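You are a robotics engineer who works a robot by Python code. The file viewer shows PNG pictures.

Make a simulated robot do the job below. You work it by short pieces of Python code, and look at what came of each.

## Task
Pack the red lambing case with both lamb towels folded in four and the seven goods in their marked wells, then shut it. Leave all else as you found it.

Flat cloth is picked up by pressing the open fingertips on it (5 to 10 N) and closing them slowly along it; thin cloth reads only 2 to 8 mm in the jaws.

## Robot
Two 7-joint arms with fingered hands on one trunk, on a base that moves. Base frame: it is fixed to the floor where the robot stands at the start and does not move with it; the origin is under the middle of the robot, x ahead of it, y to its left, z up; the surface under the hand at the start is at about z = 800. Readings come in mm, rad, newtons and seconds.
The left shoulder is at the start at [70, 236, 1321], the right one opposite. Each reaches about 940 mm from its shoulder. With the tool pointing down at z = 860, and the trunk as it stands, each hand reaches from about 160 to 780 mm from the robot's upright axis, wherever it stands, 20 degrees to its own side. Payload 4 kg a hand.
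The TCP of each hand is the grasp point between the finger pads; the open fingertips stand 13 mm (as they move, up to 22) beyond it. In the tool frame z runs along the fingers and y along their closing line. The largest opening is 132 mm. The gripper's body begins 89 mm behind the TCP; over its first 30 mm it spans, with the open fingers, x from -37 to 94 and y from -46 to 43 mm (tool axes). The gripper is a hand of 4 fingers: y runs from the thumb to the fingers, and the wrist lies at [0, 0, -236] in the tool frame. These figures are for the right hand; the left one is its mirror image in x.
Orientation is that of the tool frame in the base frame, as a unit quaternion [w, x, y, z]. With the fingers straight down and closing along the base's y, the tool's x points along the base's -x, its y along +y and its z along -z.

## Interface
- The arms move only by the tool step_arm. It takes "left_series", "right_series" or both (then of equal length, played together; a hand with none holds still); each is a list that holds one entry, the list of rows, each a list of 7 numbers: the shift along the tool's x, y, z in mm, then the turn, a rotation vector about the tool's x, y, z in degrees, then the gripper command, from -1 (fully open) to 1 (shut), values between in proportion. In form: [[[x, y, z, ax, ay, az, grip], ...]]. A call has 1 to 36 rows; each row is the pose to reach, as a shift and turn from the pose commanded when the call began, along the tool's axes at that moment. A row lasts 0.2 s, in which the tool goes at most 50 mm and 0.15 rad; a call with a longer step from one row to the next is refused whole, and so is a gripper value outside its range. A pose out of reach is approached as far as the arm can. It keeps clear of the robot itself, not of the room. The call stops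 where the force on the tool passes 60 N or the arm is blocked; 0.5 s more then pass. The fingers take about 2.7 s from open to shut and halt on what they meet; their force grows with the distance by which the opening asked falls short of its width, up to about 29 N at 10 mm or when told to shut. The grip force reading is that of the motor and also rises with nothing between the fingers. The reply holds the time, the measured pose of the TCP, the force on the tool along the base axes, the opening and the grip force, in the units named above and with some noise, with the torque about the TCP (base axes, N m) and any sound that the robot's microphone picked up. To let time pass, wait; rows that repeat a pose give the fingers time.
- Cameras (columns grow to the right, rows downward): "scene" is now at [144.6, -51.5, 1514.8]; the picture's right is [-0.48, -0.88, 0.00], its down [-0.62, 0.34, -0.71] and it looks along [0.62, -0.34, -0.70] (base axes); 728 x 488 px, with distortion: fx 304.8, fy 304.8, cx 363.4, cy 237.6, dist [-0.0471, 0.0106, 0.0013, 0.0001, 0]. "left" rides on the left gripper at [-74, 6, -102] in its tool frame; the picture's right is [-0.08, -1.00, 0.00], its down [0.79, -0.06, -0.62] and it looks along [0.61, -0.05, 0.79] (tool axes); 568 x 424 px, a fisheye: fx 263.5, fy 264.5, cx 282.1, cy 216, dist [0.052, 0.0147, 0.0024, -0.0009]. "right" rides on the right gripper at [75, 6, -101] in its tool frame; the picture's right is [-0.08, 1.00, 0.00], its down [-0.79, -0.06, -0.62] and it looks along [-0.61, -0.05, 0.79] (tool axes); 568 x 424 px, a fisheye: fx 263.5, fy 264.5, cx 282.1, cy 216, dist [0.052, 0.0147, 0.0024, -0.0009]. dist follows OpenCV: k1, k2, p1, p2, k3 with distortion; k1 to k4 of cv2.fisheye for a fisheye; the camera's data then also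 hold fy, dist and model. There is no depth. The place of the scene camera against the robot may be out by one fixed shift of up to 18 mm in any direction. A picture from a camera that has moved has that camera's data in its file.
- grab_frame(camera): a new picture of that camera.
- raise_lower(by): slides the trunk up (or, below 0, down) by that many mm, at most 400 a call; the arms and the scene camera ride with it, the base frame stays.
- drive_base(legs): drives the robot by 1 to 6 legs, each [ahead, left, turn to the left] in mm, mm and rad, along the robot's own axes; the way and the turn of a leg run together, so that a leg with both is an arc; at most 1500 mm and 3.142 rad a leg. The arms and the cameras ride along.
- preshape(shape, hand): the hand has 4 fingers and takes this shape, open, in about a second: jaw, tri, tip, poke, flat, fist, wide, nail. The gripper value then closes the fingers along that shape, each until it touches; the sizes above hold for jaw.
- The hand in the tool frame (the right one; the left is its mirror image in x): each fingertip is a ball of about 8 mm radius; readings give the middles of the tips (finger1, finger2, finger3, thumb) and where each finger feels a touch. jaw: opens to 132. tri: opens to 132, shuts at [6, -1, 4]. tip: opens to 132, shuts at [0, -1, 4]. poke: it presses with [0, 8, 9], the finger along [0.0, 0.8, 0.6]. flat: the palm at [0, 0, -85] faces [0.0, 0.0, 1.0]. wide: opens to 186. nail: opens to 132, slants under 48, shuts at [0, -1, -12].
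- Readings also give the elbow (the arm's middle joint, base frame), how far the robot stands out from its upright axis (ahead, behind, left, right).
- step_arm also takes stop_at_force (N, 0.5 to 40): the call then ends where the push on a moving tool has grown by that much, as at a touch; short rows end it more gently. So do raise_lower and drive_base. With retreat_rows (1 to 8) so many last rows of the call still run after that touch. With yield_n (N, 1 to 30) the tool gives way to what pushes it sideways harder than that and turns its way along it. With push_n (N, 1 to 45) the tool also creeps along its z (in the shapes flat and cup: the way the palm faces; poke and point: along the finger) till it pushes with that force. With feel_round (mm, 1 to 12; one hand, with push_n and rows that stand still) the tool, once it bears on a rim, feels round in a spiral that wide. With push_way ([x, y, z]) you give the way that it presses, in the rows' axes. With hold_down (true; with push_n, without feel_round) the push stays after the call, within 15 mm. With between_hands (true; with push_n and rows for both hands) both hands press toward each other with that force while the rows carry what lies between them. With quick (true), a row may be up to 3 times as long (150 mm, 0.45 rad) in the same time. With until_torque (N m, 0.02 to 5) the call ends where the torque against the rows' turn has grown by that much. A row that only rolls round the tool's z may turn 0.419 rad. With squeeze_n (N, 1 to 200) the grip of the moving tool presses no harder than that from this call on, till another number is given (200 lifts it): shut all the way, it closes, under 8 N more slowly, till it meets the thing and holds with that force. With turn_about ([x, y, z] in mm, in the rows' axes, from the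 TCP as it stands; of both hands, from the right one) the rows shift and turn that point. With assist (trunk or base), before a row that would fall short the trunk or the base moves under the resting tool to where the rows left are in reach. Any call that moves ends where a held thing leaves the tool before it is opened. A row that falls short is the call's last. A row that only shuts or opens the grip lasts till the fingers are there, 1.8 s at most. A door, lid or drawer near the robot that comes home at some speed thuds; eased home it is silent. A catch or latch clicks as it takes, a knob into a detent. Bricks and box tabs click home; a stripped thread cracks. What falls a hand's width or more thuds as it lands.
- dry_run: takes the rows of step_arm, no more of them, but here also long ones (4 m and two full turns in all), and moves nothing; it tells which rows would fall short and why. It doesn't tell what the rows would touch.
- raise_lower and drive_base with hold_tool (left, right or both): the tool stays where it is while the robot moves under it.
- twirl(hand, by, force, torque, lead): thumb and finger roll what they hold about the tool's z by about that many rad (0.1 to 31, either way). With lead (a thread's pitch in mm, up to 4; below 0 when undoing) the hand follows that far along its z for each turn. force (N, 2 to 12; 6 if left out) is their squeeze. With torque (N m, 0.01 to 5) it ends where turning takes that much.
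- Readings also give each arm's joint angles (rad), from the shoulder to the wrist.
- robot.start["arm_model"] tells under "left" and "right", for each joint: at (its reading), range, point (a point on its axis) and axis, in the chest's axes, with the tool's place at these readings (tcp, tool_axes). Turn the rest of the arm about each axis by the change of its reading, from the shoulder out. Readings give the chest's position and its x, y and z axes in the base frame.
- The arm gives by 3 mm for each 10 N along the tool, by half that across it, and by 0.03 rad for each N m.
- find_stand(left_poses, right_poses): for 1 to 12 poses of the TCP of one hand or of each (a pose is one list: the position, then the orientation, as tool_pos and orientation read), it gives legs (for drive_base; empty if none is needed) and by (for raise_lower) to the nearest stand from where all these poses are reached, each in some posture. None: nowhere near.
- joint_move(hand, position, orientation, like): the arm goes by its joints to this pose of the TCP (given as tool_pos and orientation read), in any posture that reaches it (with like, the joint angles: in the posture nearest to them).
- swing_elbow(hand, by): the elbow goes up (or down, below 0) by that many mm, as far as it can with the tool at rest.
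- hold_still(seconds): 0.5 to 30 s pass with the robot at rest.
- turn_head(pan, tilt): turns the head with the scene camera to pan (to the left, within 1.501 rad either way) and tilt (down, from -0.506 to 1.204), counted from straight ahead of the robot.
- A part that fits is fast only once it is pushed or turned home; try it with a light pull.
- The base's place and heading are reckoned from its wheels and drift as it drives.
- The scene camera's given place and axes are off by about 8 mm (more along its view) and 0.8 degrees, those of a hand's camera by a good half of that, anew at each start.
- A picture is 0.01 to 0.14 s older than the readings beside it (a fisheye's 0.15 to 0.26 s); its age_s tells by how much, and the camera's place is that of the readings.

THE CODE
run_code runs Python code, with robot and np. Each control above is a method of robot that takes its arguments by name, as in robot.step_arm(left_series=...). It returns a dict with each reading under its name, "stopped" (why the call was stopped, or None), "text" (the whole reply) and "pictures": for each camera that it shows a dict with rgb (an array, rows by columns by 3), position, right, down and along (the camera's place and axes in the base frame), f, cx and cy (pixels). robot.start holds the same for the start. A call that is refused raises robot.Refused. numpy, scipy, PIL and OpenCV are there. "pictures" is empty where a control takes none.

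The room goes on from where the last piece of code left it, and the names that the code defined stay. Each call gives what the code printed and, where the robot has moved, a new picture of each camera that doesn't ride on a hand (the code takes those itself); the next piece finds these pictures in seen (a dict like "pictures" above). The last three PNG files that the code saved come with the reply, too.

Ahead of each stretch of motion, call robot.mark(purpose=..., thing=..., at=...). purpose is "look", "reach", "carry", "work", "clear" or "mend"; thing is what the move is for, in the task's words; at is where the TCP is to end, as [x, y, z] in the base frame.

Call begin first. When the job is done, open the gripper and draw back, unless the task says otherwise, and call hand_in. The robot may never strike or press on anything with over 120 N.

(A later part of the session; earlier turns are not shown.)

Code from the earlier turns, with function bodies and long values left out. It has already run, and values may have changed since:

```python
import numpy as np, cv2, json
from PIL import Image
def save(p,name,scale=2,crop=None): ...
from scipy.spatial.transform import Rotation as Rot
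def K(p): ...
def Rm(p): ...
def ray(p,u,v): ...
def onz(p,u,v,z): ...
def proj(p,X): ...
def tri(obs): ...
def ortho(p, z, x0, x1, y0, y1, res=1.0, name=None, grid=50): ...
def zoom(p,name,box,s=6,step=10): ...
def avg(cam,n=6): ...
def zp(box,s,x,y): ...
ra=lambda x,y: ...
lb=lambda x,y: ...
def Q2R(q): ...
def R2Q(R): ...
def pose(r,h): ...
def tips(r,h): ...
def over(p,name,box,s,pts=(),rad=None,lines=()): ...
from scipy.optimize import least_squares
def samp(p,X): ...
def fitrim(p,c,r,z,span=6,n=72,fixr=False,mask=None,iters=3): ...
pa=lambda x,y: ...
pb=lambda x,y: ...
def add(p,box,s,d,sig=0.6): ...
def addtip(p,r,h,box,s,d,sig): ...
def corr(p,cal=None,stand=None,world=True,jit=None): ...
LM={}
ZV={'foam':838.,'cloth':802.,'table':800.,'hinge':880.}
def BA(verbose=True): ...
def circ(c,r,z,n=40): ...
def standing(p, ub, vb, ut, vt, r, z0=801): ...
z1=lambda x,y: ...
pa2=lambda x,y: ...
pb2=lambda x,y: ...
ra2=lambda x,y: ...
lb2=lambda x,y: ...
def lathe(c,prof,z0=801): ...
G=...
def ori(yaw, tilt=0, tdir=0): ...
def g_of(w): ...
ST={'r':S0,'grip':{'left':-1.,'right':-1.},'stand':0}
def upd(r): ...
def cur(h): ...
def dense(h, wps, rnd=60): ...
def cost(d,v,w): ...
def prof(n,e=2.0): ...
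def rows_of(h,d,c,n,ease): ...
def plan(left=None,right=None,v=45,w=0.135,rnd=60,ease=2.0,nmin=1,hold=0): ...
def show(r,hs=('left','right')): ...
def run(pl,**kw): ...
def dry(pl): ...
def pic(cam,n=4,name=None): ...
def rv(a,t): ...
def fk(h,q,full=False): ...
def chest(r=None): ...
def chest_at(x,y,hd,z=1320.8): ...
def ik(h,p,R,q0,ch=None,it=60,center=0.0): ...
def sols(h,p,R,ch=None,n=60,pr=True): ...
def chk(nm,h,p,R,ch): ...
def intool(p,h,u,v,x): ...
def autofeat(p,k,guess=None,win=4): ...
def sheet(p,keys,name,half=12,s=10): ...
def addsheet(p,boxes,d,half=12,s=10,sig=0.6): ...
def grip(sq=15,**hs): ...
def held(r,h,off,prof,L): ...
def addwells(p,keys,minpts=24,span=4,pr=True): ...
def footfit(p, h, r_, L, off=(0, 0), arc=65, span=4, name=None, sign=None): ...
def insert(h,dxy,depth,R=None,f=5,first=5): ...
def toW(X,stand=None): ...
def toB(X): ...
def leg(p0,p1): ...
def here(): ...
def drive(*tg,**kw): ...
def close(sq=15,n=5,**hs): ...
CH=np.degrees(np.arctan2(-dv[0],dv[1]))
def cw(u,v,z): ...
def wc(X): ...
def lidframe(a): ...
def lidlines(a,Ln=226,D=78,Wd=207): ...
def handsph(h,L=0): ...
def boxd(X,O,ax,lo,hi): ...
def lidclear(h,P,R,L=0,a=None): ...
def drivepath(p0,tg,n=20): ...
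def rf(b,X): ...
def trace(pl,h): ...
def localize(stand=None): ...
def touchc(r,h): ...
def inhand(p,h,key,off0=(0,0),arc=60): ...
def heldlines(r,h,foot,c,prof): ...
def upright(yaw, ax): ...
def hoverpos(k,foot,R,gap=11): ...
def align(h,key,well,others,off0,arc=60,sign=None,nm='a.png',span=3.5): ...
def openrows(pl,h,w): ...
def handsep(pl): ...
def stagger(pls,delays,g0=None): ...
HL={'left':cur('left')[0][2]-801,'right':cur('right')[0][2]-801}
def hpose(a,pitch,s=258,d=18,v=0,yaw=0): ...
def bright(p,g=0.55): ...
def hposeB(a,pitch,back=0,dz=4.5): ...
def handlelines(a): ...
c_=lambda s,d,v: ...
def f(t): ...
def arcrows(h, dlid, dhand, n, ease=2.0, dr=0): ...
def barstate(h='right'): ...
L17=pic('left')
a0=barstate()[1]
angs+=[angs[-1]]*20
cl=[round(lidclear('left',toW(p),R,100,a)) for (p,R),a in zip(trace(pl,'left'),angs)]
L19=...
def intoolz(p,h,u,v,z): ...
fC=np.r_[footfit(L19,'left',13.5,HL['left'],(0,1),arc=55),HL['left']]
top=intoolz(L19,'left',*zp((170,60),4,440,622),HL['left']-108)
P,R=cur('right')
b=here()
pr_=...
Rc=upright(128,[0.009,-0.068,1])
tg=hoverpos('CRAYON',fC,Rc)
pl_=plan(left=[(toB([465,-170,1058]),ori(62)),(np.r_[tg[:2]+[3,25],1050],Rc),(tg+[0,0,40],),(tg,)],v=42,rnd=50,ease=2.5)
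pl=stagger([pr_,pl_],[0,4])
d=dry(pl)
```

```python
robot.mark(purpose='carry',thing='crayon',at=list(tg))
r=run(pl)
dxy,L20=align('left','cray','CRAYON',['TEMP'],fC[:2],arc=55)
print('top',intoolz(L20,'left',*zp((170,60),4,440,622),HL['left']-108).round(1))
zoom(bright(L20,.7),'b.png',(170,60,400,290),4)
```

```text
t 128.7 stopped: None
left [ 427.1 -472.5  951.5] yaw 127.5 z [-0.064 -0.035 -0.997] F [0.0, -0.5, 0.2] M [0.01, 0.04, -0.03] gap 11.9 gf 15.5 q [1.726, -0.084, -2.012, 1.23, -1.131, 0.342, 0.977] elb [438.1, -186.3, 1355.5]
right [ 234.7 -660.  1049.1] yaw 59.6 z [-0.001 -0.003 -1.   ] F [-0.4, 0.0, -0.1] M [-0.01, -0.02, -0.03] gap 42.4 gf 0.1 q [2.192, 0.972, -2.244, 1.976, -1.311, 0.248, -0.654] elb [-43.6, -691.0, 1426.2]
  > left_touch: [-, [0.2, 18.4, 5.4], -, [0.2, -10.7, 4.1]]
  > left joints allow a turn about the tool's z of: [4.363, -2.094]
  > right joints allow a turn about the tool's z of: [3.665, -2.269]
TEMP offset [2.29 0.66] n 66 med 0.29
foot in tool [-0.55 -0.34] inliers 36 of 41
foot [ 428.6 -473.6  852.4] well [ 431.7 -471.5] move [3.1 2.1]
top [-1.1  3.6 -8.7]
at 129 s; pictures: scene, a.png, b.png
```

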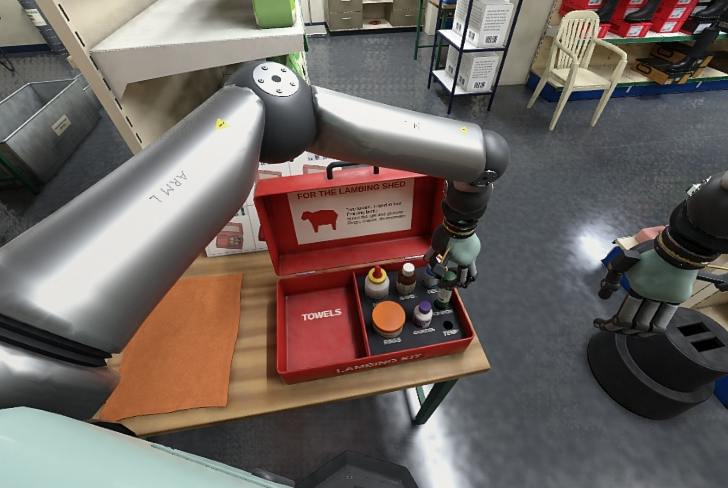

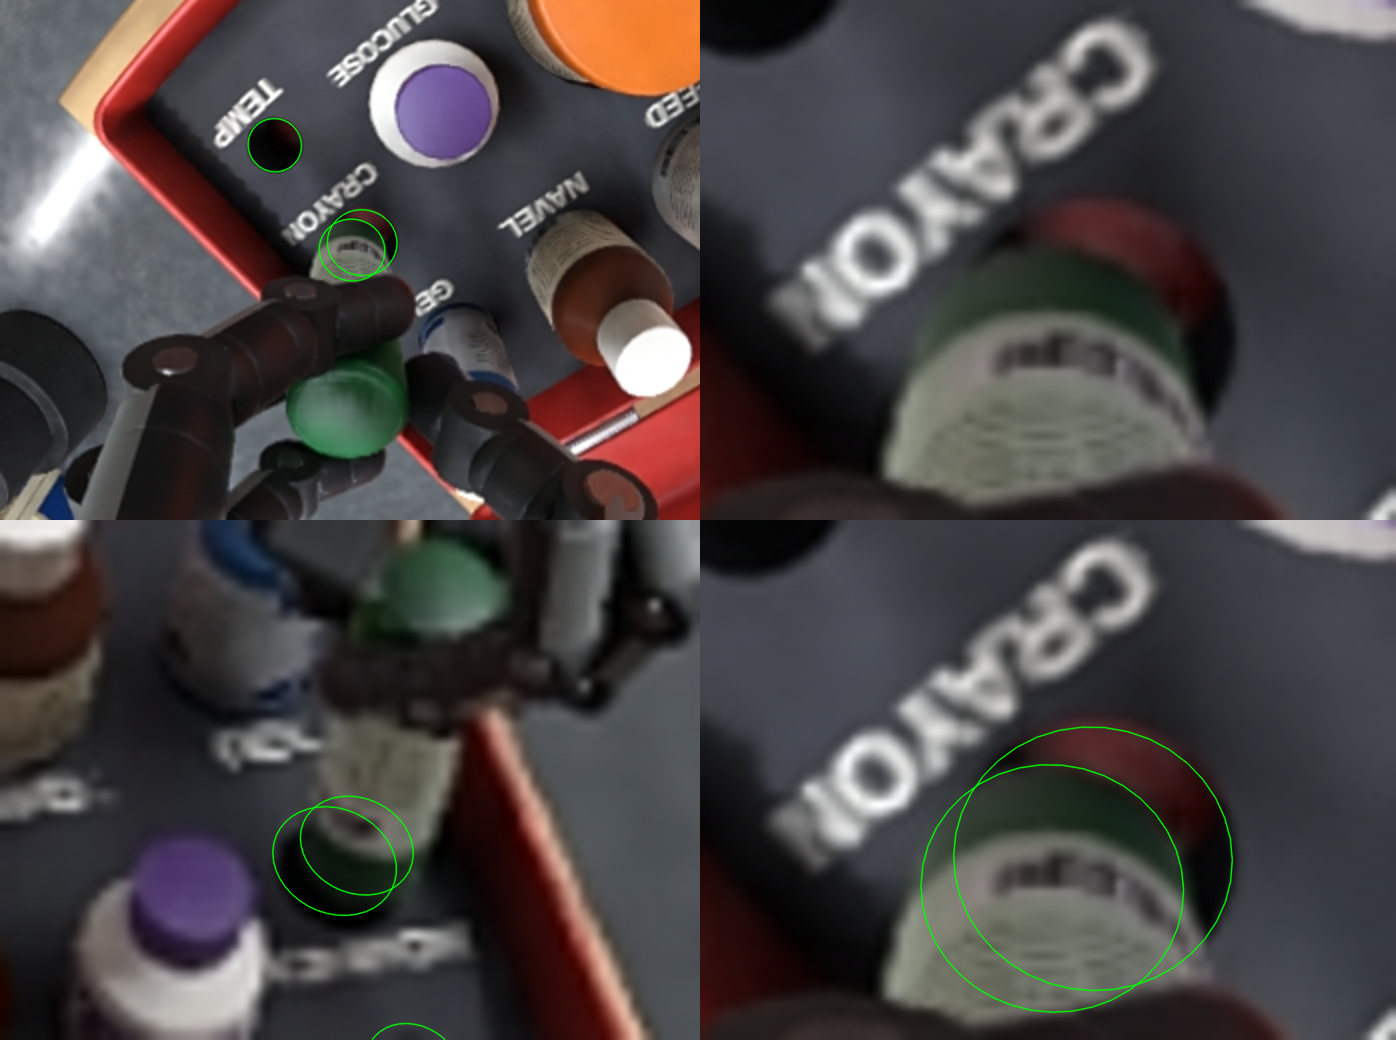

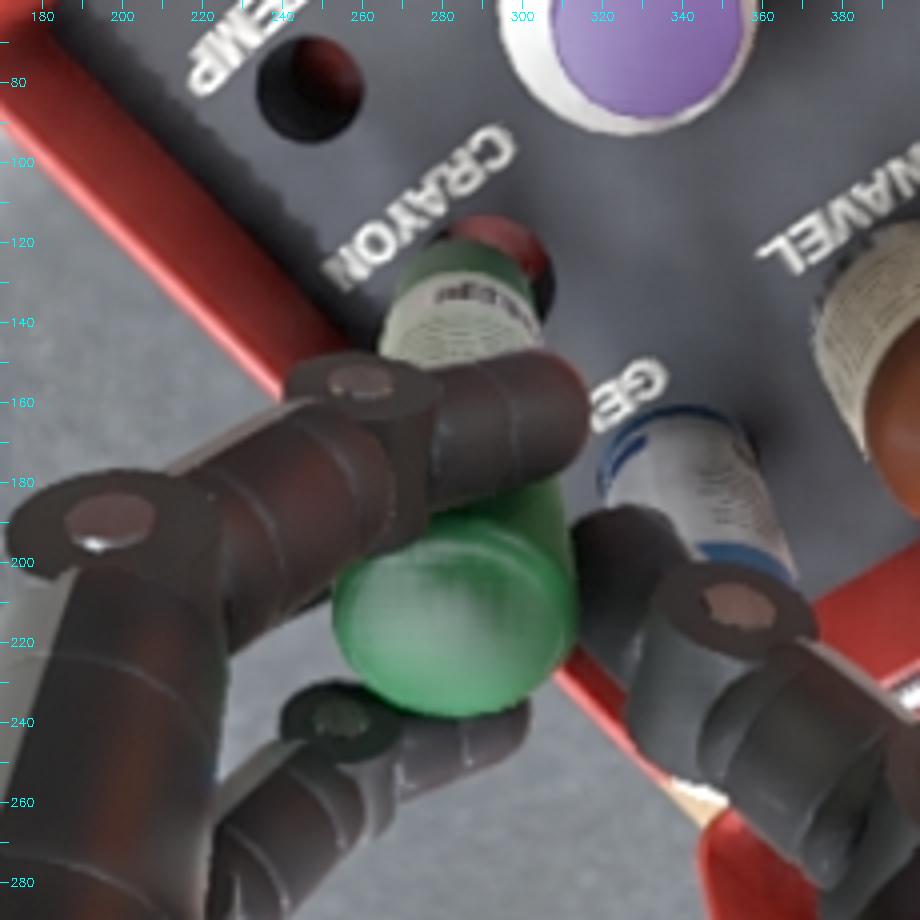

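```python
dxy,L21=align('left','cray','CRAYON',['TEMP'],(-.5,-.3),arc=55)
print(np.abs(L21['rgb'].astype(float)-L20['rgb'])[100:240,240:320].mean())
top=intoolz(L21,'left',*zp((170,60),4,455,622),HL['left']-108); fC=np.r_[footfit(L21,'left',13.5,HL['left'],(-.5,-.3),arc=55),HL['left']]; print(top,fC)
ax=cur('left')[1]@(fC-top); print('axis in the room',(ax/np.linalg.norm(ax)).round(3))
P,R=cur('left'); ps=pic('scene'); over(corr(ps),'b.png',(420,240,480,320),12,lines=[np.array([toW(x) for x in l]) for l in heldlines(ST['r'],'left',fC,top,G['cray']['prof'])])
```

```text
TEMP offset [2.3  0.66] n 66 med 0.3
foot in tool [-0.62 -0.26] inliers 34 of 41
foot [ 428.5 -473.6  852.4] well [ 431.7 -471.5] move [3.3 2. ]
0.7786607142857143
foot in tool [-0.63 -0.26] inliers 34 of 41
[-1.26067492  1.86610536 -8.68962268] [-0.62975561 -0.26257956 99.31037732]
axis in the room [-0.045 -0.028 -0.999]
at 129 s; pictures: a.png, b.png
```

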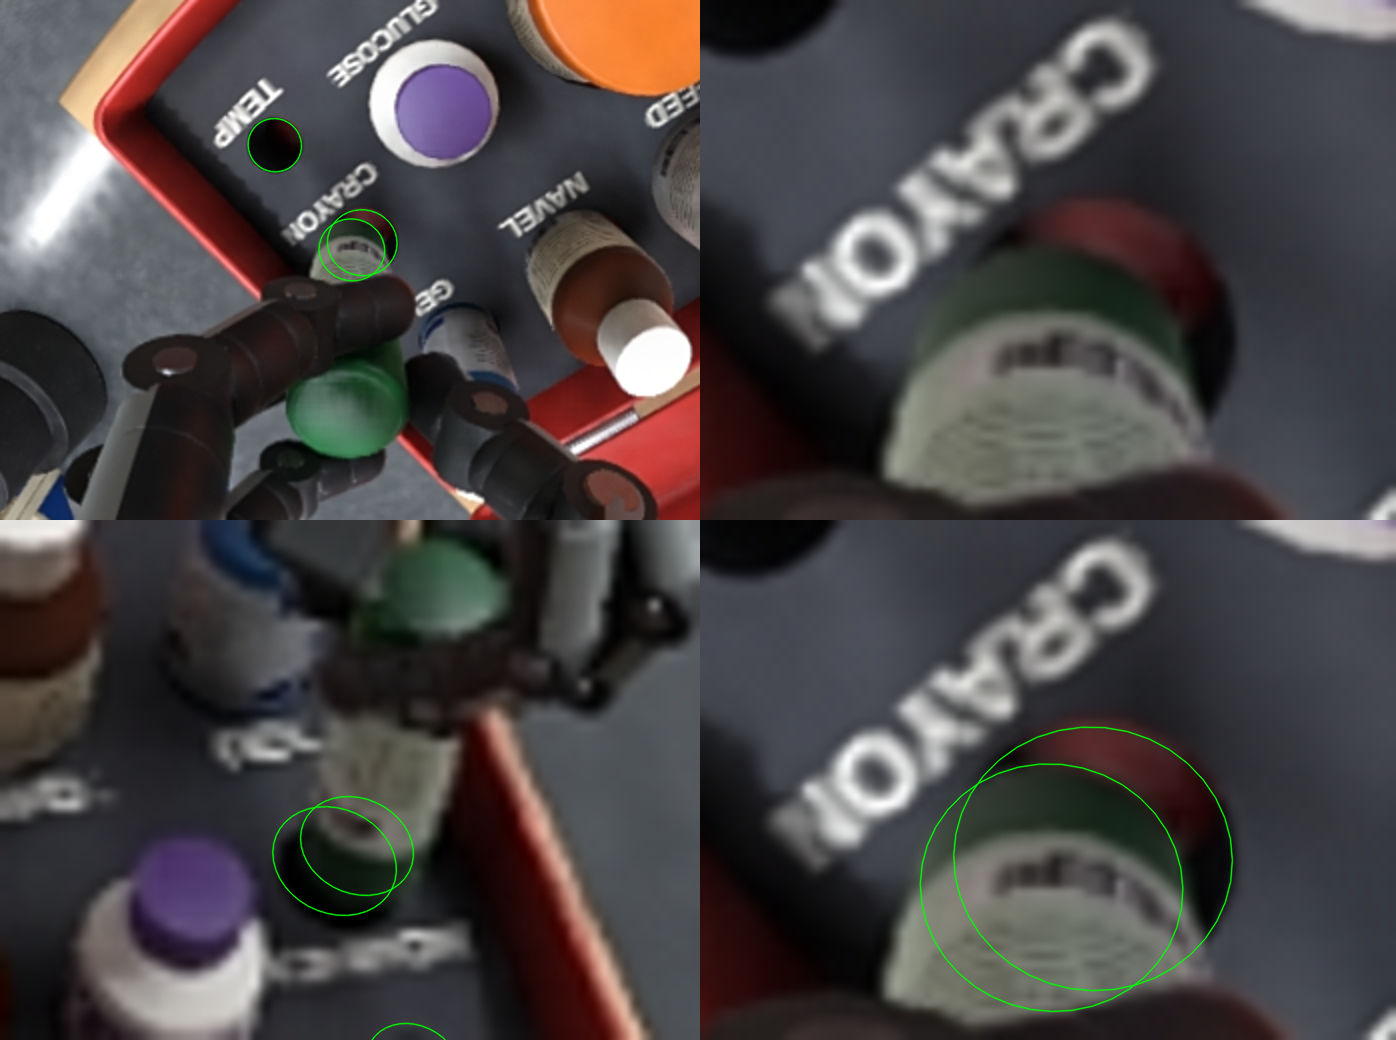

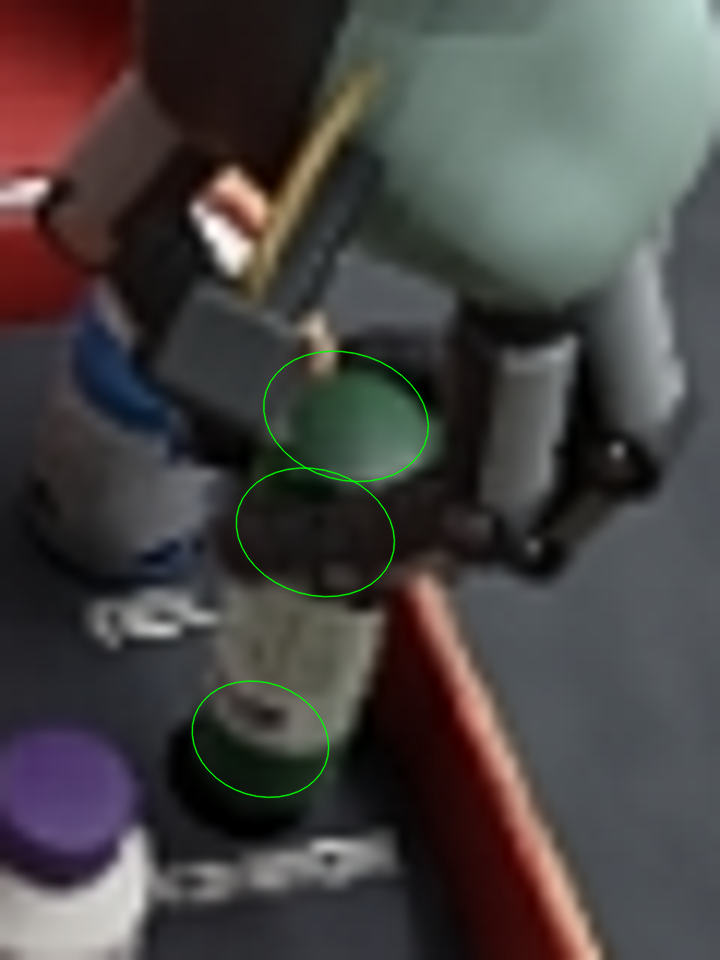

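```python
P,R=cur('left'); a_=ax/np.linalg.norm(ax); Rn=Rot.from_rotvec(np.cross(a_,[0,0,-1])).as_matrix()@R
ft=P+R@fC+[3.2,2.5,-4]; Pn=ft-Rn@fC
robot.mark(purpose='carry',thing='crayon',at=list(Pn))
r=run(plan(left=[(Pn,Rn)],v=4,w=.03,ease=1.0))
dxy,L22=align('left','cray','CRAYON',['TEMP'],(-.5,-.3),arc=55)
```

```text
t 129.7 stopped: None
left [ 425.4 -472.4  948.4] yaw 127.5 z [-0.013 -0.003 -1.   ] F [0.4, -1.0, -0.4] M [0.0, -0.01, -0.01] gap 11.9 gf 15.2 q [1.731, -0.131, -2.032, 1.213, -1.159, 0.321, 0.995] elb [427.0, -193.7, 1356.2]
  > left_touch: [-, [-0.3, 17.3, 5.3], -, [-0.4, -11.1, 3.9]]
  > left joints allow a turn about the tool's z of: [4.363, -2.094]
TEMP offset [2.3 0.7] n 65 med 0.1
foot in tool [-0.72  0.83] inliers 38 of 41
foot [ 431.  -470.8  849.1] well [ 431.7 -471.5] move [ 0.8 -0.7]
at 130 s; pictures: scene, a.png
```

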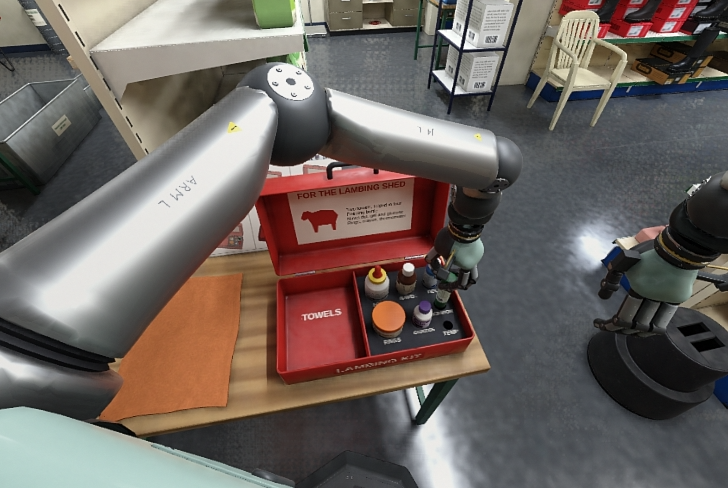

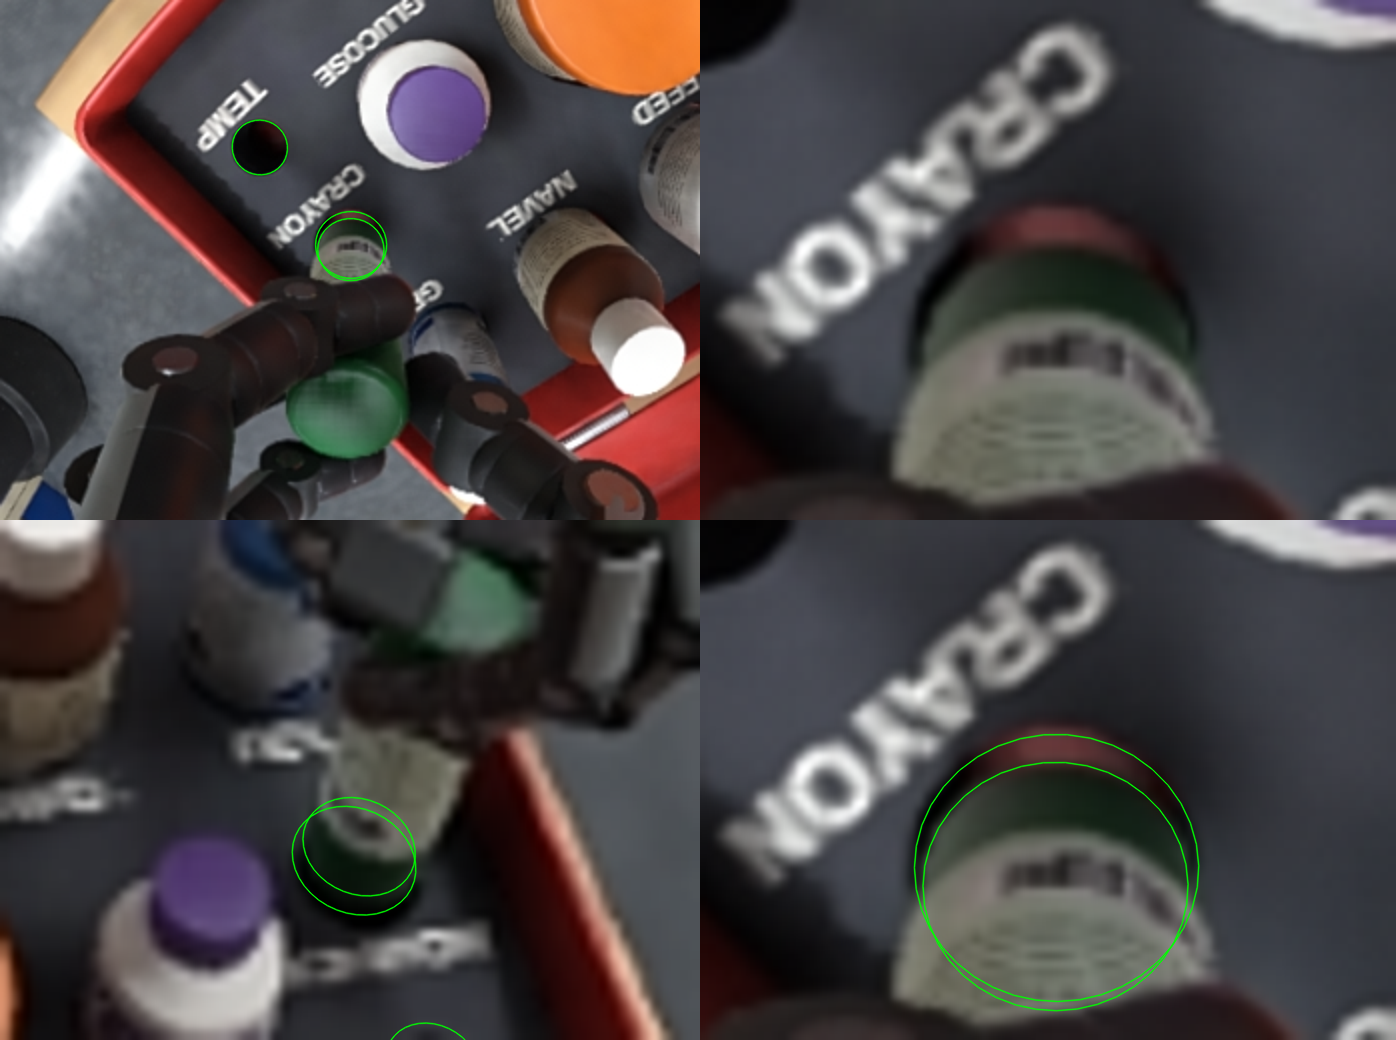

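```python
robot.mark(purpose='carry',thing='crayon',at=list(cur('left')[0]+[0,0,-44]))
r=insert('left',(0,-.3),49,first=3,f=4)
L23=pic('left'); zoom(bright(L23,.7),'a.png',(130,40,440,300),3)
```

```text
t 132.5 stopped: stopped in row 11 (left hand): the force on the tool changed by as much as was asked; the commanded pose now lies on the row's line, as far along as the tool got
left [ 425.9 -472.4  904.3] yaw 127.5 z [-0.013 -0.003 -1.   ] F [0.0, -0.2, -0.7] M [-0.04, -0.01, -0.01] gap 12.0 gf 15.0 q [1.648, -0.154, -2.07, 1.155, -1.115, 0.278, 0.974] elb [426.4, -200.9, 1324.3]
  > left_touch: [-, [0.6, 18.2, 4.8], -, [0.1, -11.8, 4.2]]
  > left joints allow a turn about the tool's z of: [4.363, -2.269]
  > stopped in row 11 (left hand): the force on the tool changed by as much as was asked; the commanded pose now lies on the row's line, as far along as the tool got
sank 44.1
at 132 s; pictures: scene, a.png
```

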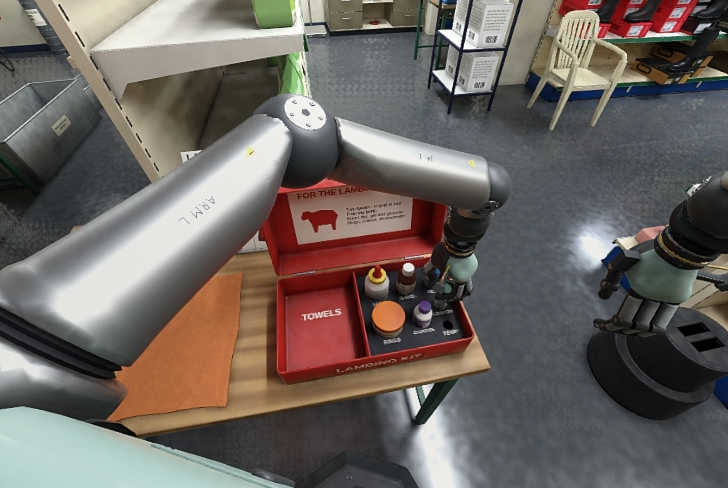

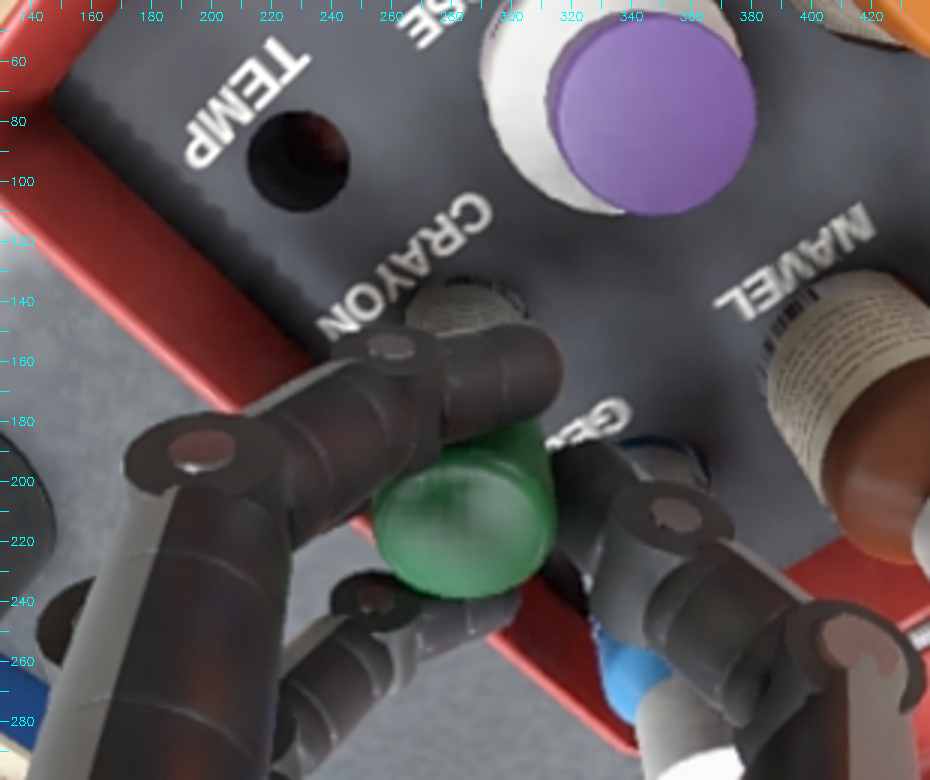

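```python
P,R=cur('left'); ST['grip']['left']=g_of(44); tb=toB([*LM['capT'][:2],955])
pl=openrows(plan(left=[(P+[0,0,100],None,44),(toB([430,-180,1000]),ori(122),42),(toB([560,70,990]),ori(118),40),(tb+[0,0,22],ori(115),38),(tb,None,38)],v=46,rnd=70,ease=2),'left',44); d=dry(pl)
cl=[round(lidclear('left',toW(p),R)) for p,R in trace(pl,'left')]; print(cl); print([p.round().tolist() for p,R in trace(pl,'left')])
if 'every row' in d['text'] and min(cl)>25:
    robot.mark(purpose='reach',thing='thermometer',at=list(tb))
    r=run(pl)
    L24=pic('left'); G['temp']['prof']=[(9.7,0),(10.5,85),(10.5,122)]
    over(corr(L24),'a.png',(170,60,400,290),4,lines=lathe(G['temp']['c'],G['temp']['prof'],ZV['table']))
```

```text
23 rows; every row is in reach
left fingertips at the last pose, as now bent (base frame): [[741.0, 191.0, 951.0], [729.0, 159.0, 948.0], [761.0, 149.0, 952.0], [767.0, 177.0, 949.0]]
[73, 75, 81, 90, 96, 101, 105, 110, 114, 114, 107, 94, 91, 89, 91, 105, 124, 146, 168, 191, 216, 232, 232]
[[426.0, -472.0, 904.0], [426.0, -472.0, 915.0], [426.0, -472.0, 948.0], [426.0, -459.0, 988.0], [426.0, -418.0, 1003.0], [425.0, -374.0, 1003.0], [425.0, -330.0, 1002.0], [425.0, -286.0, 1002.0], [425.0, -243.0, 1001.0], [429.0, -199.0, 1000.0], [441.0, -157.0, 999.0], [459.0, -117.0, 997.0], [480.0, -78.0, 996.0], [500.0, -39.0, 994.0], [521.0, -0.0, 993.0], [544.0, 37.0, 991.0], [574.0, 69.0, 989.0], [609.0, 94.0, 986.0], [648.0, 115.0, 984.0], [687.0, 135.0, 981.0], [726.0, 155.0, 977.0], [752.0, 168.0, 966.0], [752.0, 168.0, 955.0]]
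t 139.4 stopped: None
left [750.8 170.2 952.1] yaw 115.2 z [ 0.    -0.007 -1.   ] F [-0.1, 0.2, 0.2] M [0.01, -0.01, -0.02] gap 39.3 gf 0.1 q [1.838, 1.143, -2.243, 1.056, -1.239, 0.309, -0.665] elb [471.7, 222.4, 1340.7]
  > left joints allow a turn about the tool's z of: [2.443, -3.84]
at 139 s; pictures: scene, a.png
```

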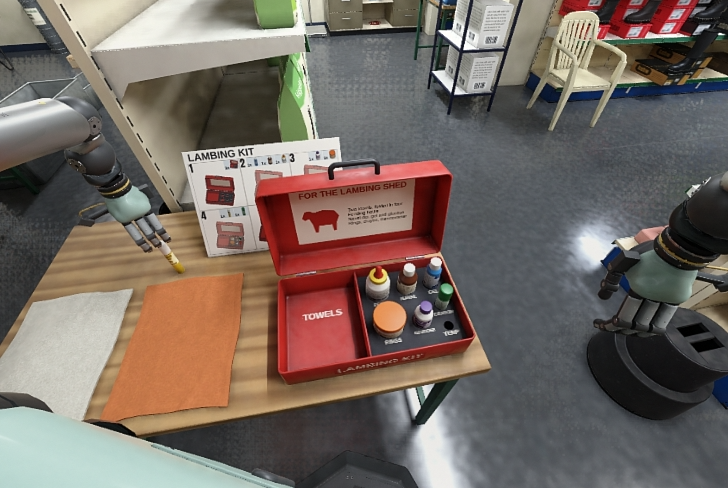

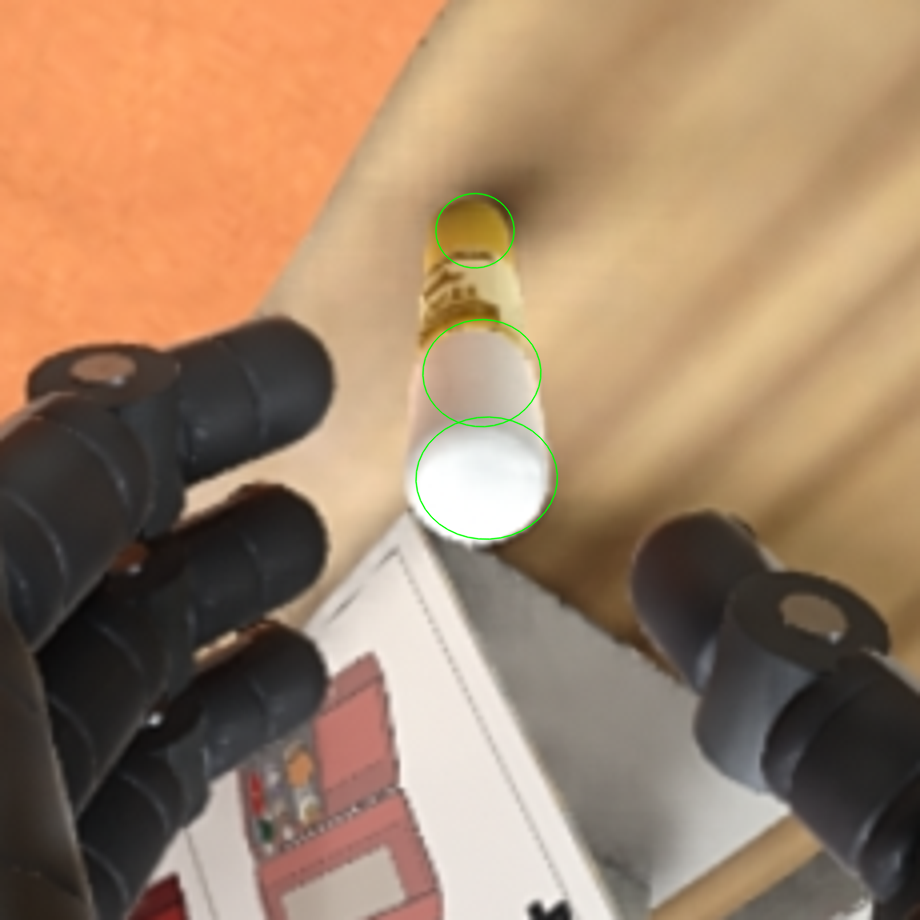

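```python
q=corr(L24); X=onz(q,*zp((170,60),4,478,486),ZV['table']+122); print(X); G['temp']['c']=X[:2]
P,R=cur('left'); Rt=ori(115.2); tb=toB([*X[:2],913])-Rt[:,1]*0.0
robot.mark(purpose='reach',thing='thermometer',at=list(tb))
pl=plan(left=[(tb,Rt,36)],v=14,ease=1.5); last=pl['left_series'][0][-1]
pl['left_series'][0]+=[last[:6]+[1.]]*5
r=run(pl,squeeze_n=12); print(r['left_fingertips'])
HL['left']=cur('left')[0][2]-ZV['table']-.5
L25=pic('left'); over(corr(L25),'a.png',(170,60,400,290),4,lines=lathe(G['temp']['c'],G['temp']['prof'],ZV['table']))
```

```text
[754.38654634 171.23289725 922.38962268]
t 142.9 stopped: None
left [749.6 165.4 912.2] yaw 115.2 z [-0.006  0.002 -1.   ] F [-0.7, -1.0, -0.5] M [-0.02, 0.01, 0.03] gap 10.9 gf 12.2 q [1.679, 1.127, -2.14, 1.021, -1.189, 0.279, -0.658] elb [479.3, 214.7, 1317.4]
  > left_mean force: [0.11, -0.02, 0.16]
  > left_touch: [-, [-0.1, 14.9, 5.3], -, [0.6, -7.2, 3.0]]
  > right_mean force: [-0.34, -0.07, 0.1]
  > left joints allow a turn about the tool's z of: [2.443, -3.84]
[[-22.6, 1.5, 3.8], [0.0, 20.2, 5.1], [22.7, 2.0, 3.4], [0.5, -14.3, 1.5]]
at 143 s; pictures: scene, a.png
```

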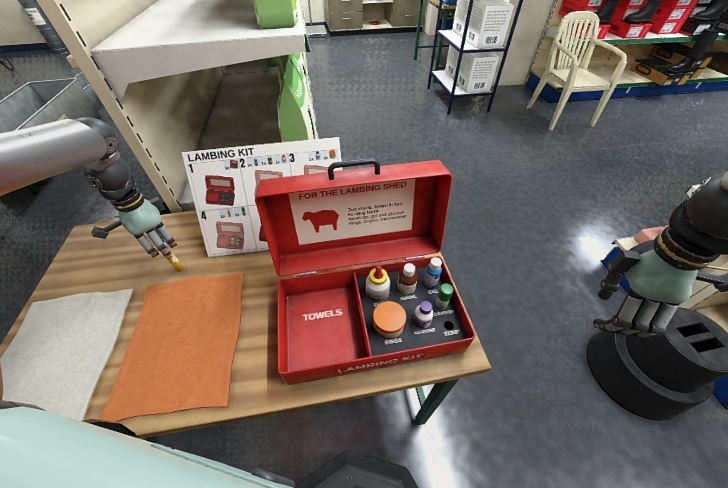

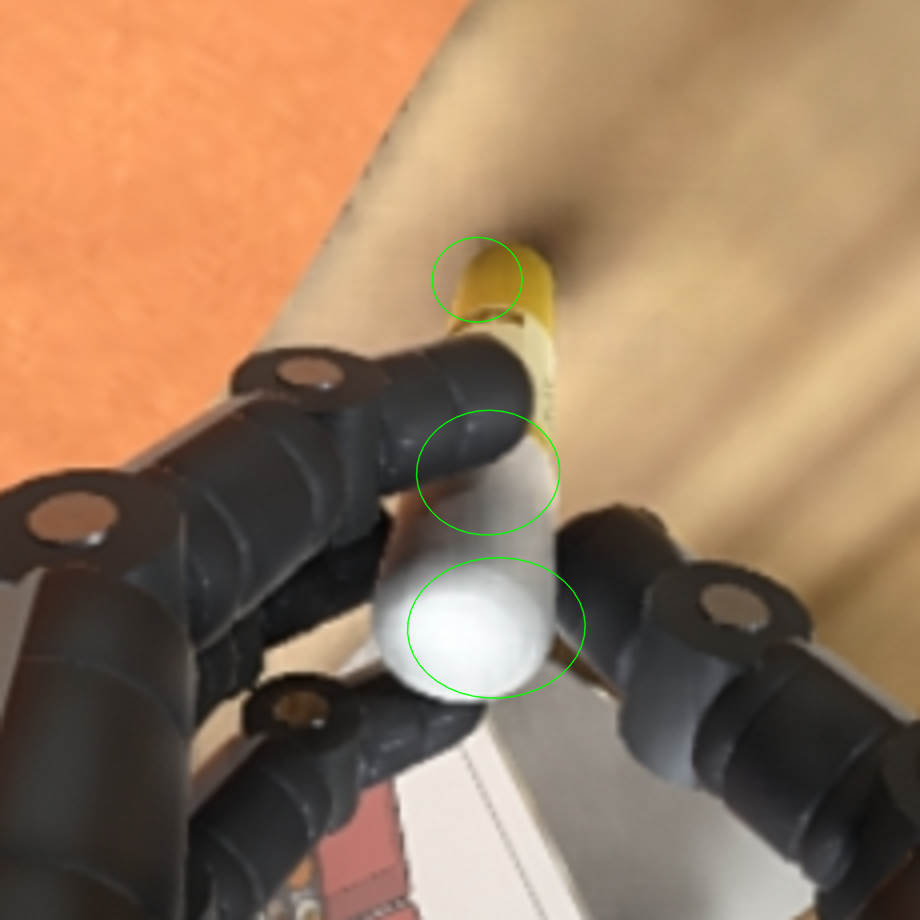

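```python
P,R=cur('left'); fT=np.array([0.5,-1.,HL['left']]); Rt=upright(128,[0,-0.03,1]); tg=hoverpos('TEMP',fT,Rt,gap=14)+[2.3,.7,0]
pl=plan(left=[(P+[-5,-3,70],),(toB([550,30,1015]),ori(118)),(toB([410,-170,1048]),ori(122)),(np.r_[tg[:2]+[1,10],1048],Rt),(tg,)],v=44,rnd=55,ease=3); d=dry(pl)
cl=[round(lidclear('left',toW(p),R,112)) for p,R in trace(pl,'left')]; print(cl,handsep(pl)); print([p.round().tolist() for p,R in trace(pl,'left')])
if 'every row' in d['text'] and min(cl)>25:
    robot.mark(purpose='carry',thing='thermometer',at=list(tg))
    r=run(pl)
    L26=pic('left'); zoom(bright(L26,.7),'a.png',(200,70,370,270),5)
```

```text
24 rows; every row is in reach
left fingertips at the last pose, as now bent (base frame): [[356.0, -448.0, 961.0], [355.0, -477.0, 959.0], [384.0, -484.0, 961.0], [382.0, -456.0, 962.0]]
[228, 227, 219, 193, 166, 142, 118, 101, 93, 94, 96, 106, 122, 140, 149, 151, 151, 152, 152, 153, 150, 144, 140, 138] [844, 842, 830, 793, 755, 717, 680, 642, 603, 561, 520, 479, 438, 396, 354, 312, 272, 232, 193, 157, 130, 122, 118, 116]
[[749.0, 165.0, 919.0], [748.0, 164.0, 941.0], [737.0, 157.0, 972.0], [705.0, 135.0, 989.0], [670.0, 111.0, 995.0], [635.0, 88.0, 1000.0], [600.0, 64.0, 1006.0], [566.0, 39.0, 1012.0], [536.0, 9.0, 1018.0], [510.0, -24.0, 1023.0], [485.0, -58.0, 1029.0], [461.0, -93.0, 1035.0], [436.0, -127.0, 1041.0], [415.0, -164.0, 1045.0], [402.0, -204.0, 1048.0], [396.0, -246.0, 1048.0], [391.0, -289.0, 1048.0], [386.0, -331.0, 1048.0], [381.0, -373.0, 1048.0], [376.0, -416.0, 1047.0], [372.0, -452.0, 1028.0], [371.0, -462.0, 994.0], [371.0, -464.0, 973.0], [370.0, -465.0, 966.0]]
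t 148.3 stopped: None
left [ 371.1 -467.3  964.7] yaw 127.6 z [-0.02  -0.014 -1.   ] F [0.3, 0.0, -0.9] M [0.02, 0.02, 0.01] gap 7.9 gf 12.1 q [1.798, -0.131, -2.005, 1.408, -1.121, 0.304, 1.183] elb [426.1, -193.5, 1378.1]
  > left_touch: [-, [-0.1, 13.2, 5.3], -, [0.7, -8.3, 3.1]]
  > left joints allow a turn about the tool's z of: [2.618, -1.92]
at 148 s; pictures: scene, a.png
```

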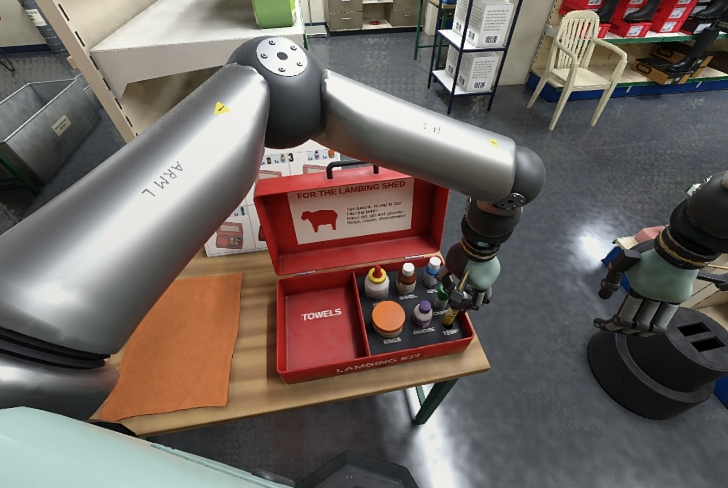

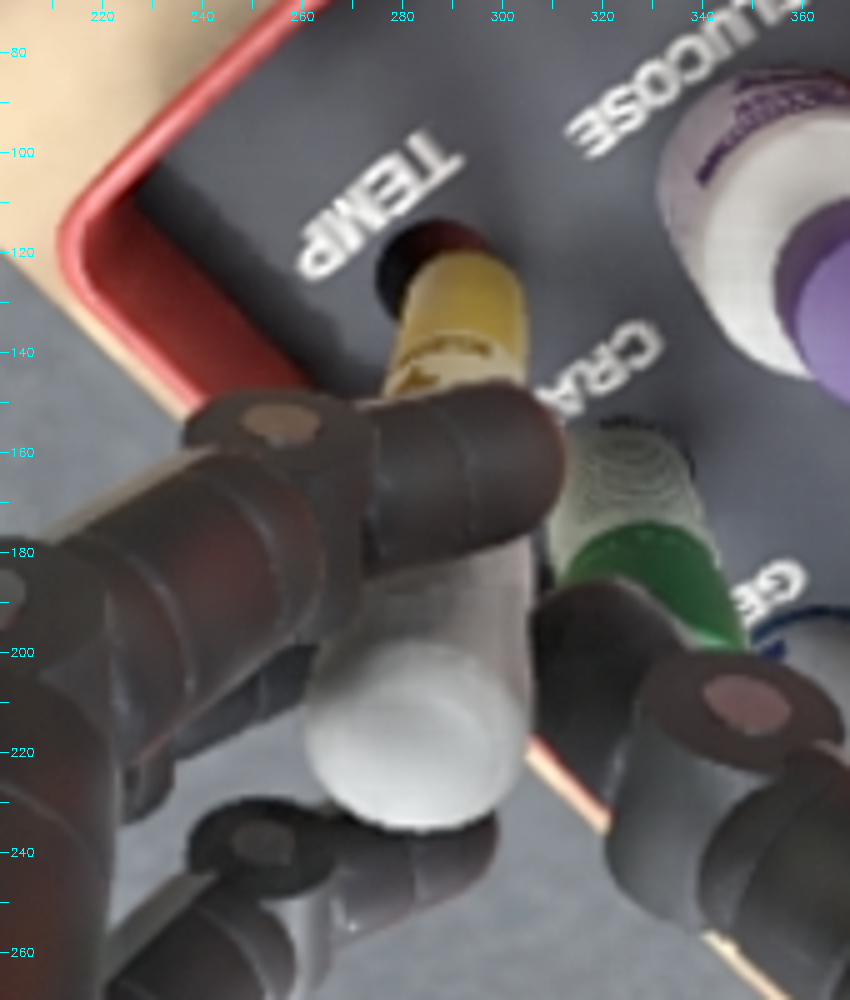

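```python
def thermo(p,toppx,off0):
    fT=np.r_[footfit(p,'left',9.7,HL['left'],off0,arc=70,sign=-1,span=4),HL['left']]; top=intoolz(p,'left',*toppx,HL['left']-122)
    P,R=pose(p['r'],'left'); ax=R@(fT-top); ax/=np.linalg.norm(ax); foot=toW(P+R@fT); print('top',top.round(1),'axis',ax.round(3),'foot',foot.round(1)); return fT,top,ax,foot
fT,top,ax,foot=thermo(L26,zp((200,70),5,417,735),(0,-5))
q=corr(L26); pts=np.array([onz(q,*zp((200,70),5,x,y),ZV['foam'])[:2] for x,y in((393,318),(378,295),(376,270),(388,242),(412,224),(440,219),(466,226),(486,245))])
w=least_squares(lambda c:np.hypot(*(pts-c).T)-11.2,LM['TEMP'][:2]); print('well',w.x.round(1),w.fun.round(1),'move',(w.x-foot[:2]).round(1)); w=w.x
over(bright(q,.7),'a.png',(250,100,330,160),12,lines=[circ(foot,9.7,foot[2]),circ(w,11.2,ZV['foam'])])
```

```text
foot in tool [-0.8  -5.07] inliers 41 of 41
top [ -2.3   3.8 -10.7] axis [ 0.044  0.02  -0.999] foot [ 380.2 -463.8  853.3]
well [ 376.2 -466.7] [-0.2 -0.1 -0.1 -0.   0.   0.1  0.  -0.4] move [-4.  -2.9]
at 148 s; pictures: a.png
```

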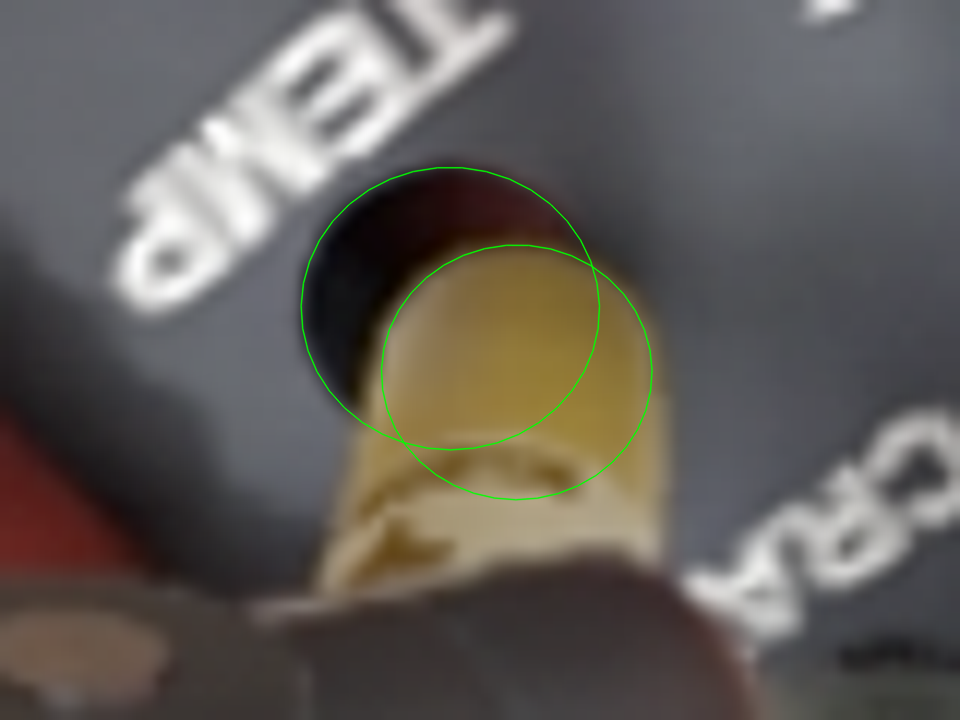

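```python
P,R=cur('left'); Rn=Rot.from_rotvec(np.cross(ax,[0,0,-1])).as_matrix()@R
ft=P+R@fT+np.r_[w-foot[:2],-6]; Pn=ft-Rn@fT
robot.mark(purpose='carry',thing='thermometer',at=list(Pn))
r=run(plan(left=[(Pn,Rn)],v=4,w=.025,ease=1.0))
L27=pic('left'); fT,top,ax,foot=thermo(L27,zp((200,70),5,417,735),fT[:2]); q=corr(L27)
Image.fromarray(np.hstack([over(bright(q,.7),None,(260,100,320,160),12),over(bright(q,.7),None,(260,100,320,160),12,lines=[circ(foot,9.7,foot[2]),circ(w,11.2,ZV['foam'])])])).save('a.png'); print((w-foot[:2]).round(1))
```

```text
t 149.7 stopped: None
left [ 372.1 -465.3  956.6] yaw 127.8 z [-0.063 -0.034 -0.997] F [-0.1, -0.6, 0.7] M [0.01, 0.0, 0.03] gap 7.9 gf 12.3 q [1.775, -0.098, -2.004, 1.41, -1.093, 0.305, 1.161] elb [435.6, -184.4, 1373.3]
  > left_touch: [-, [-0.8, 13.2, 4.9], -, [0.2, -7.5, 4.2]]
  > left joints allow a turn about the tool's z of: [2.967, -1.92]
foot in tool [ 1.52 -6.35] inliers 41 of 41
top [  0.6   2.4 -10.7] axis [-0.002  0.004 -1.   ] foot [ 378.9 -465.   845.1]
[-2.6 -1.7]
at 150 s; pictures: scene, a.png
```

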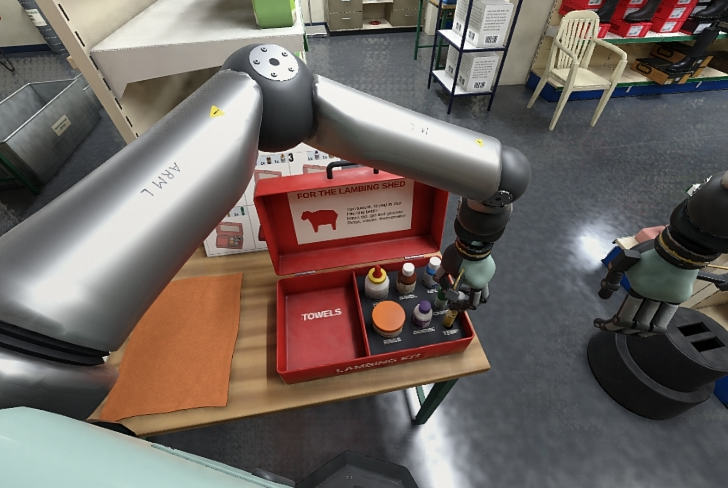

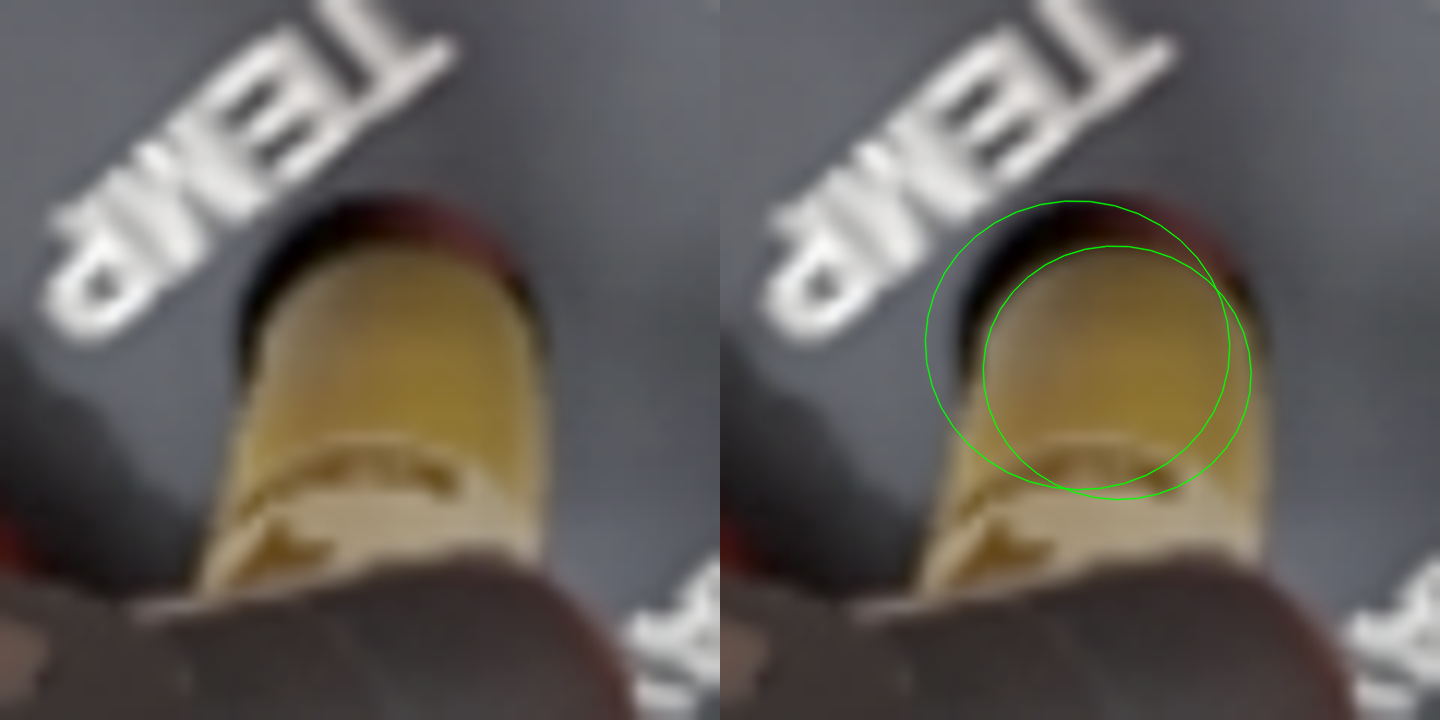

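```python
robot.mark(purpose='carry',thing='thermometer',at=list(cur('left')[0]+[0,0,-41]))
r=insert('left',(-.3,.4),47,first=2,f=4)
L28=pic('left'); zoom(bright(L28,.7),'a.png',(130,40,440,300),3)
```

```text
t 152.5 stopped: stopped in row 11 (left hand): the force on the tool changed by as much as was asked; the commanded pose now lies on the row's line, as far along as the tool got
left [ 372.1 -464.4  917.2] yaw 127.8 z [-0.063 -0.034 -0.997] F [0.6, 0.0, 0.4] M [-0.01, -0.02, -0.02] gap 8.1 gf 11.9 q [1.703, -0.12, -2.058, 1.367, -1.04, 0.262, 1.148] elb [431.8, -192.3, 1348.3]
  > left_touch: [-, [0.1, 12.7, 5.4], -, [0.0, -7.9, 3.6]]
  > left joints allow a turn about the tool's z of: [4.538, -2.094]
  > stopped in row 11 (left hand): the force on the tool changed by as much as was asked; the commanded pose now lies on the row's line, as far along as the tool got
sank 39.4
at 152 s; pictures: scene, a.png
```

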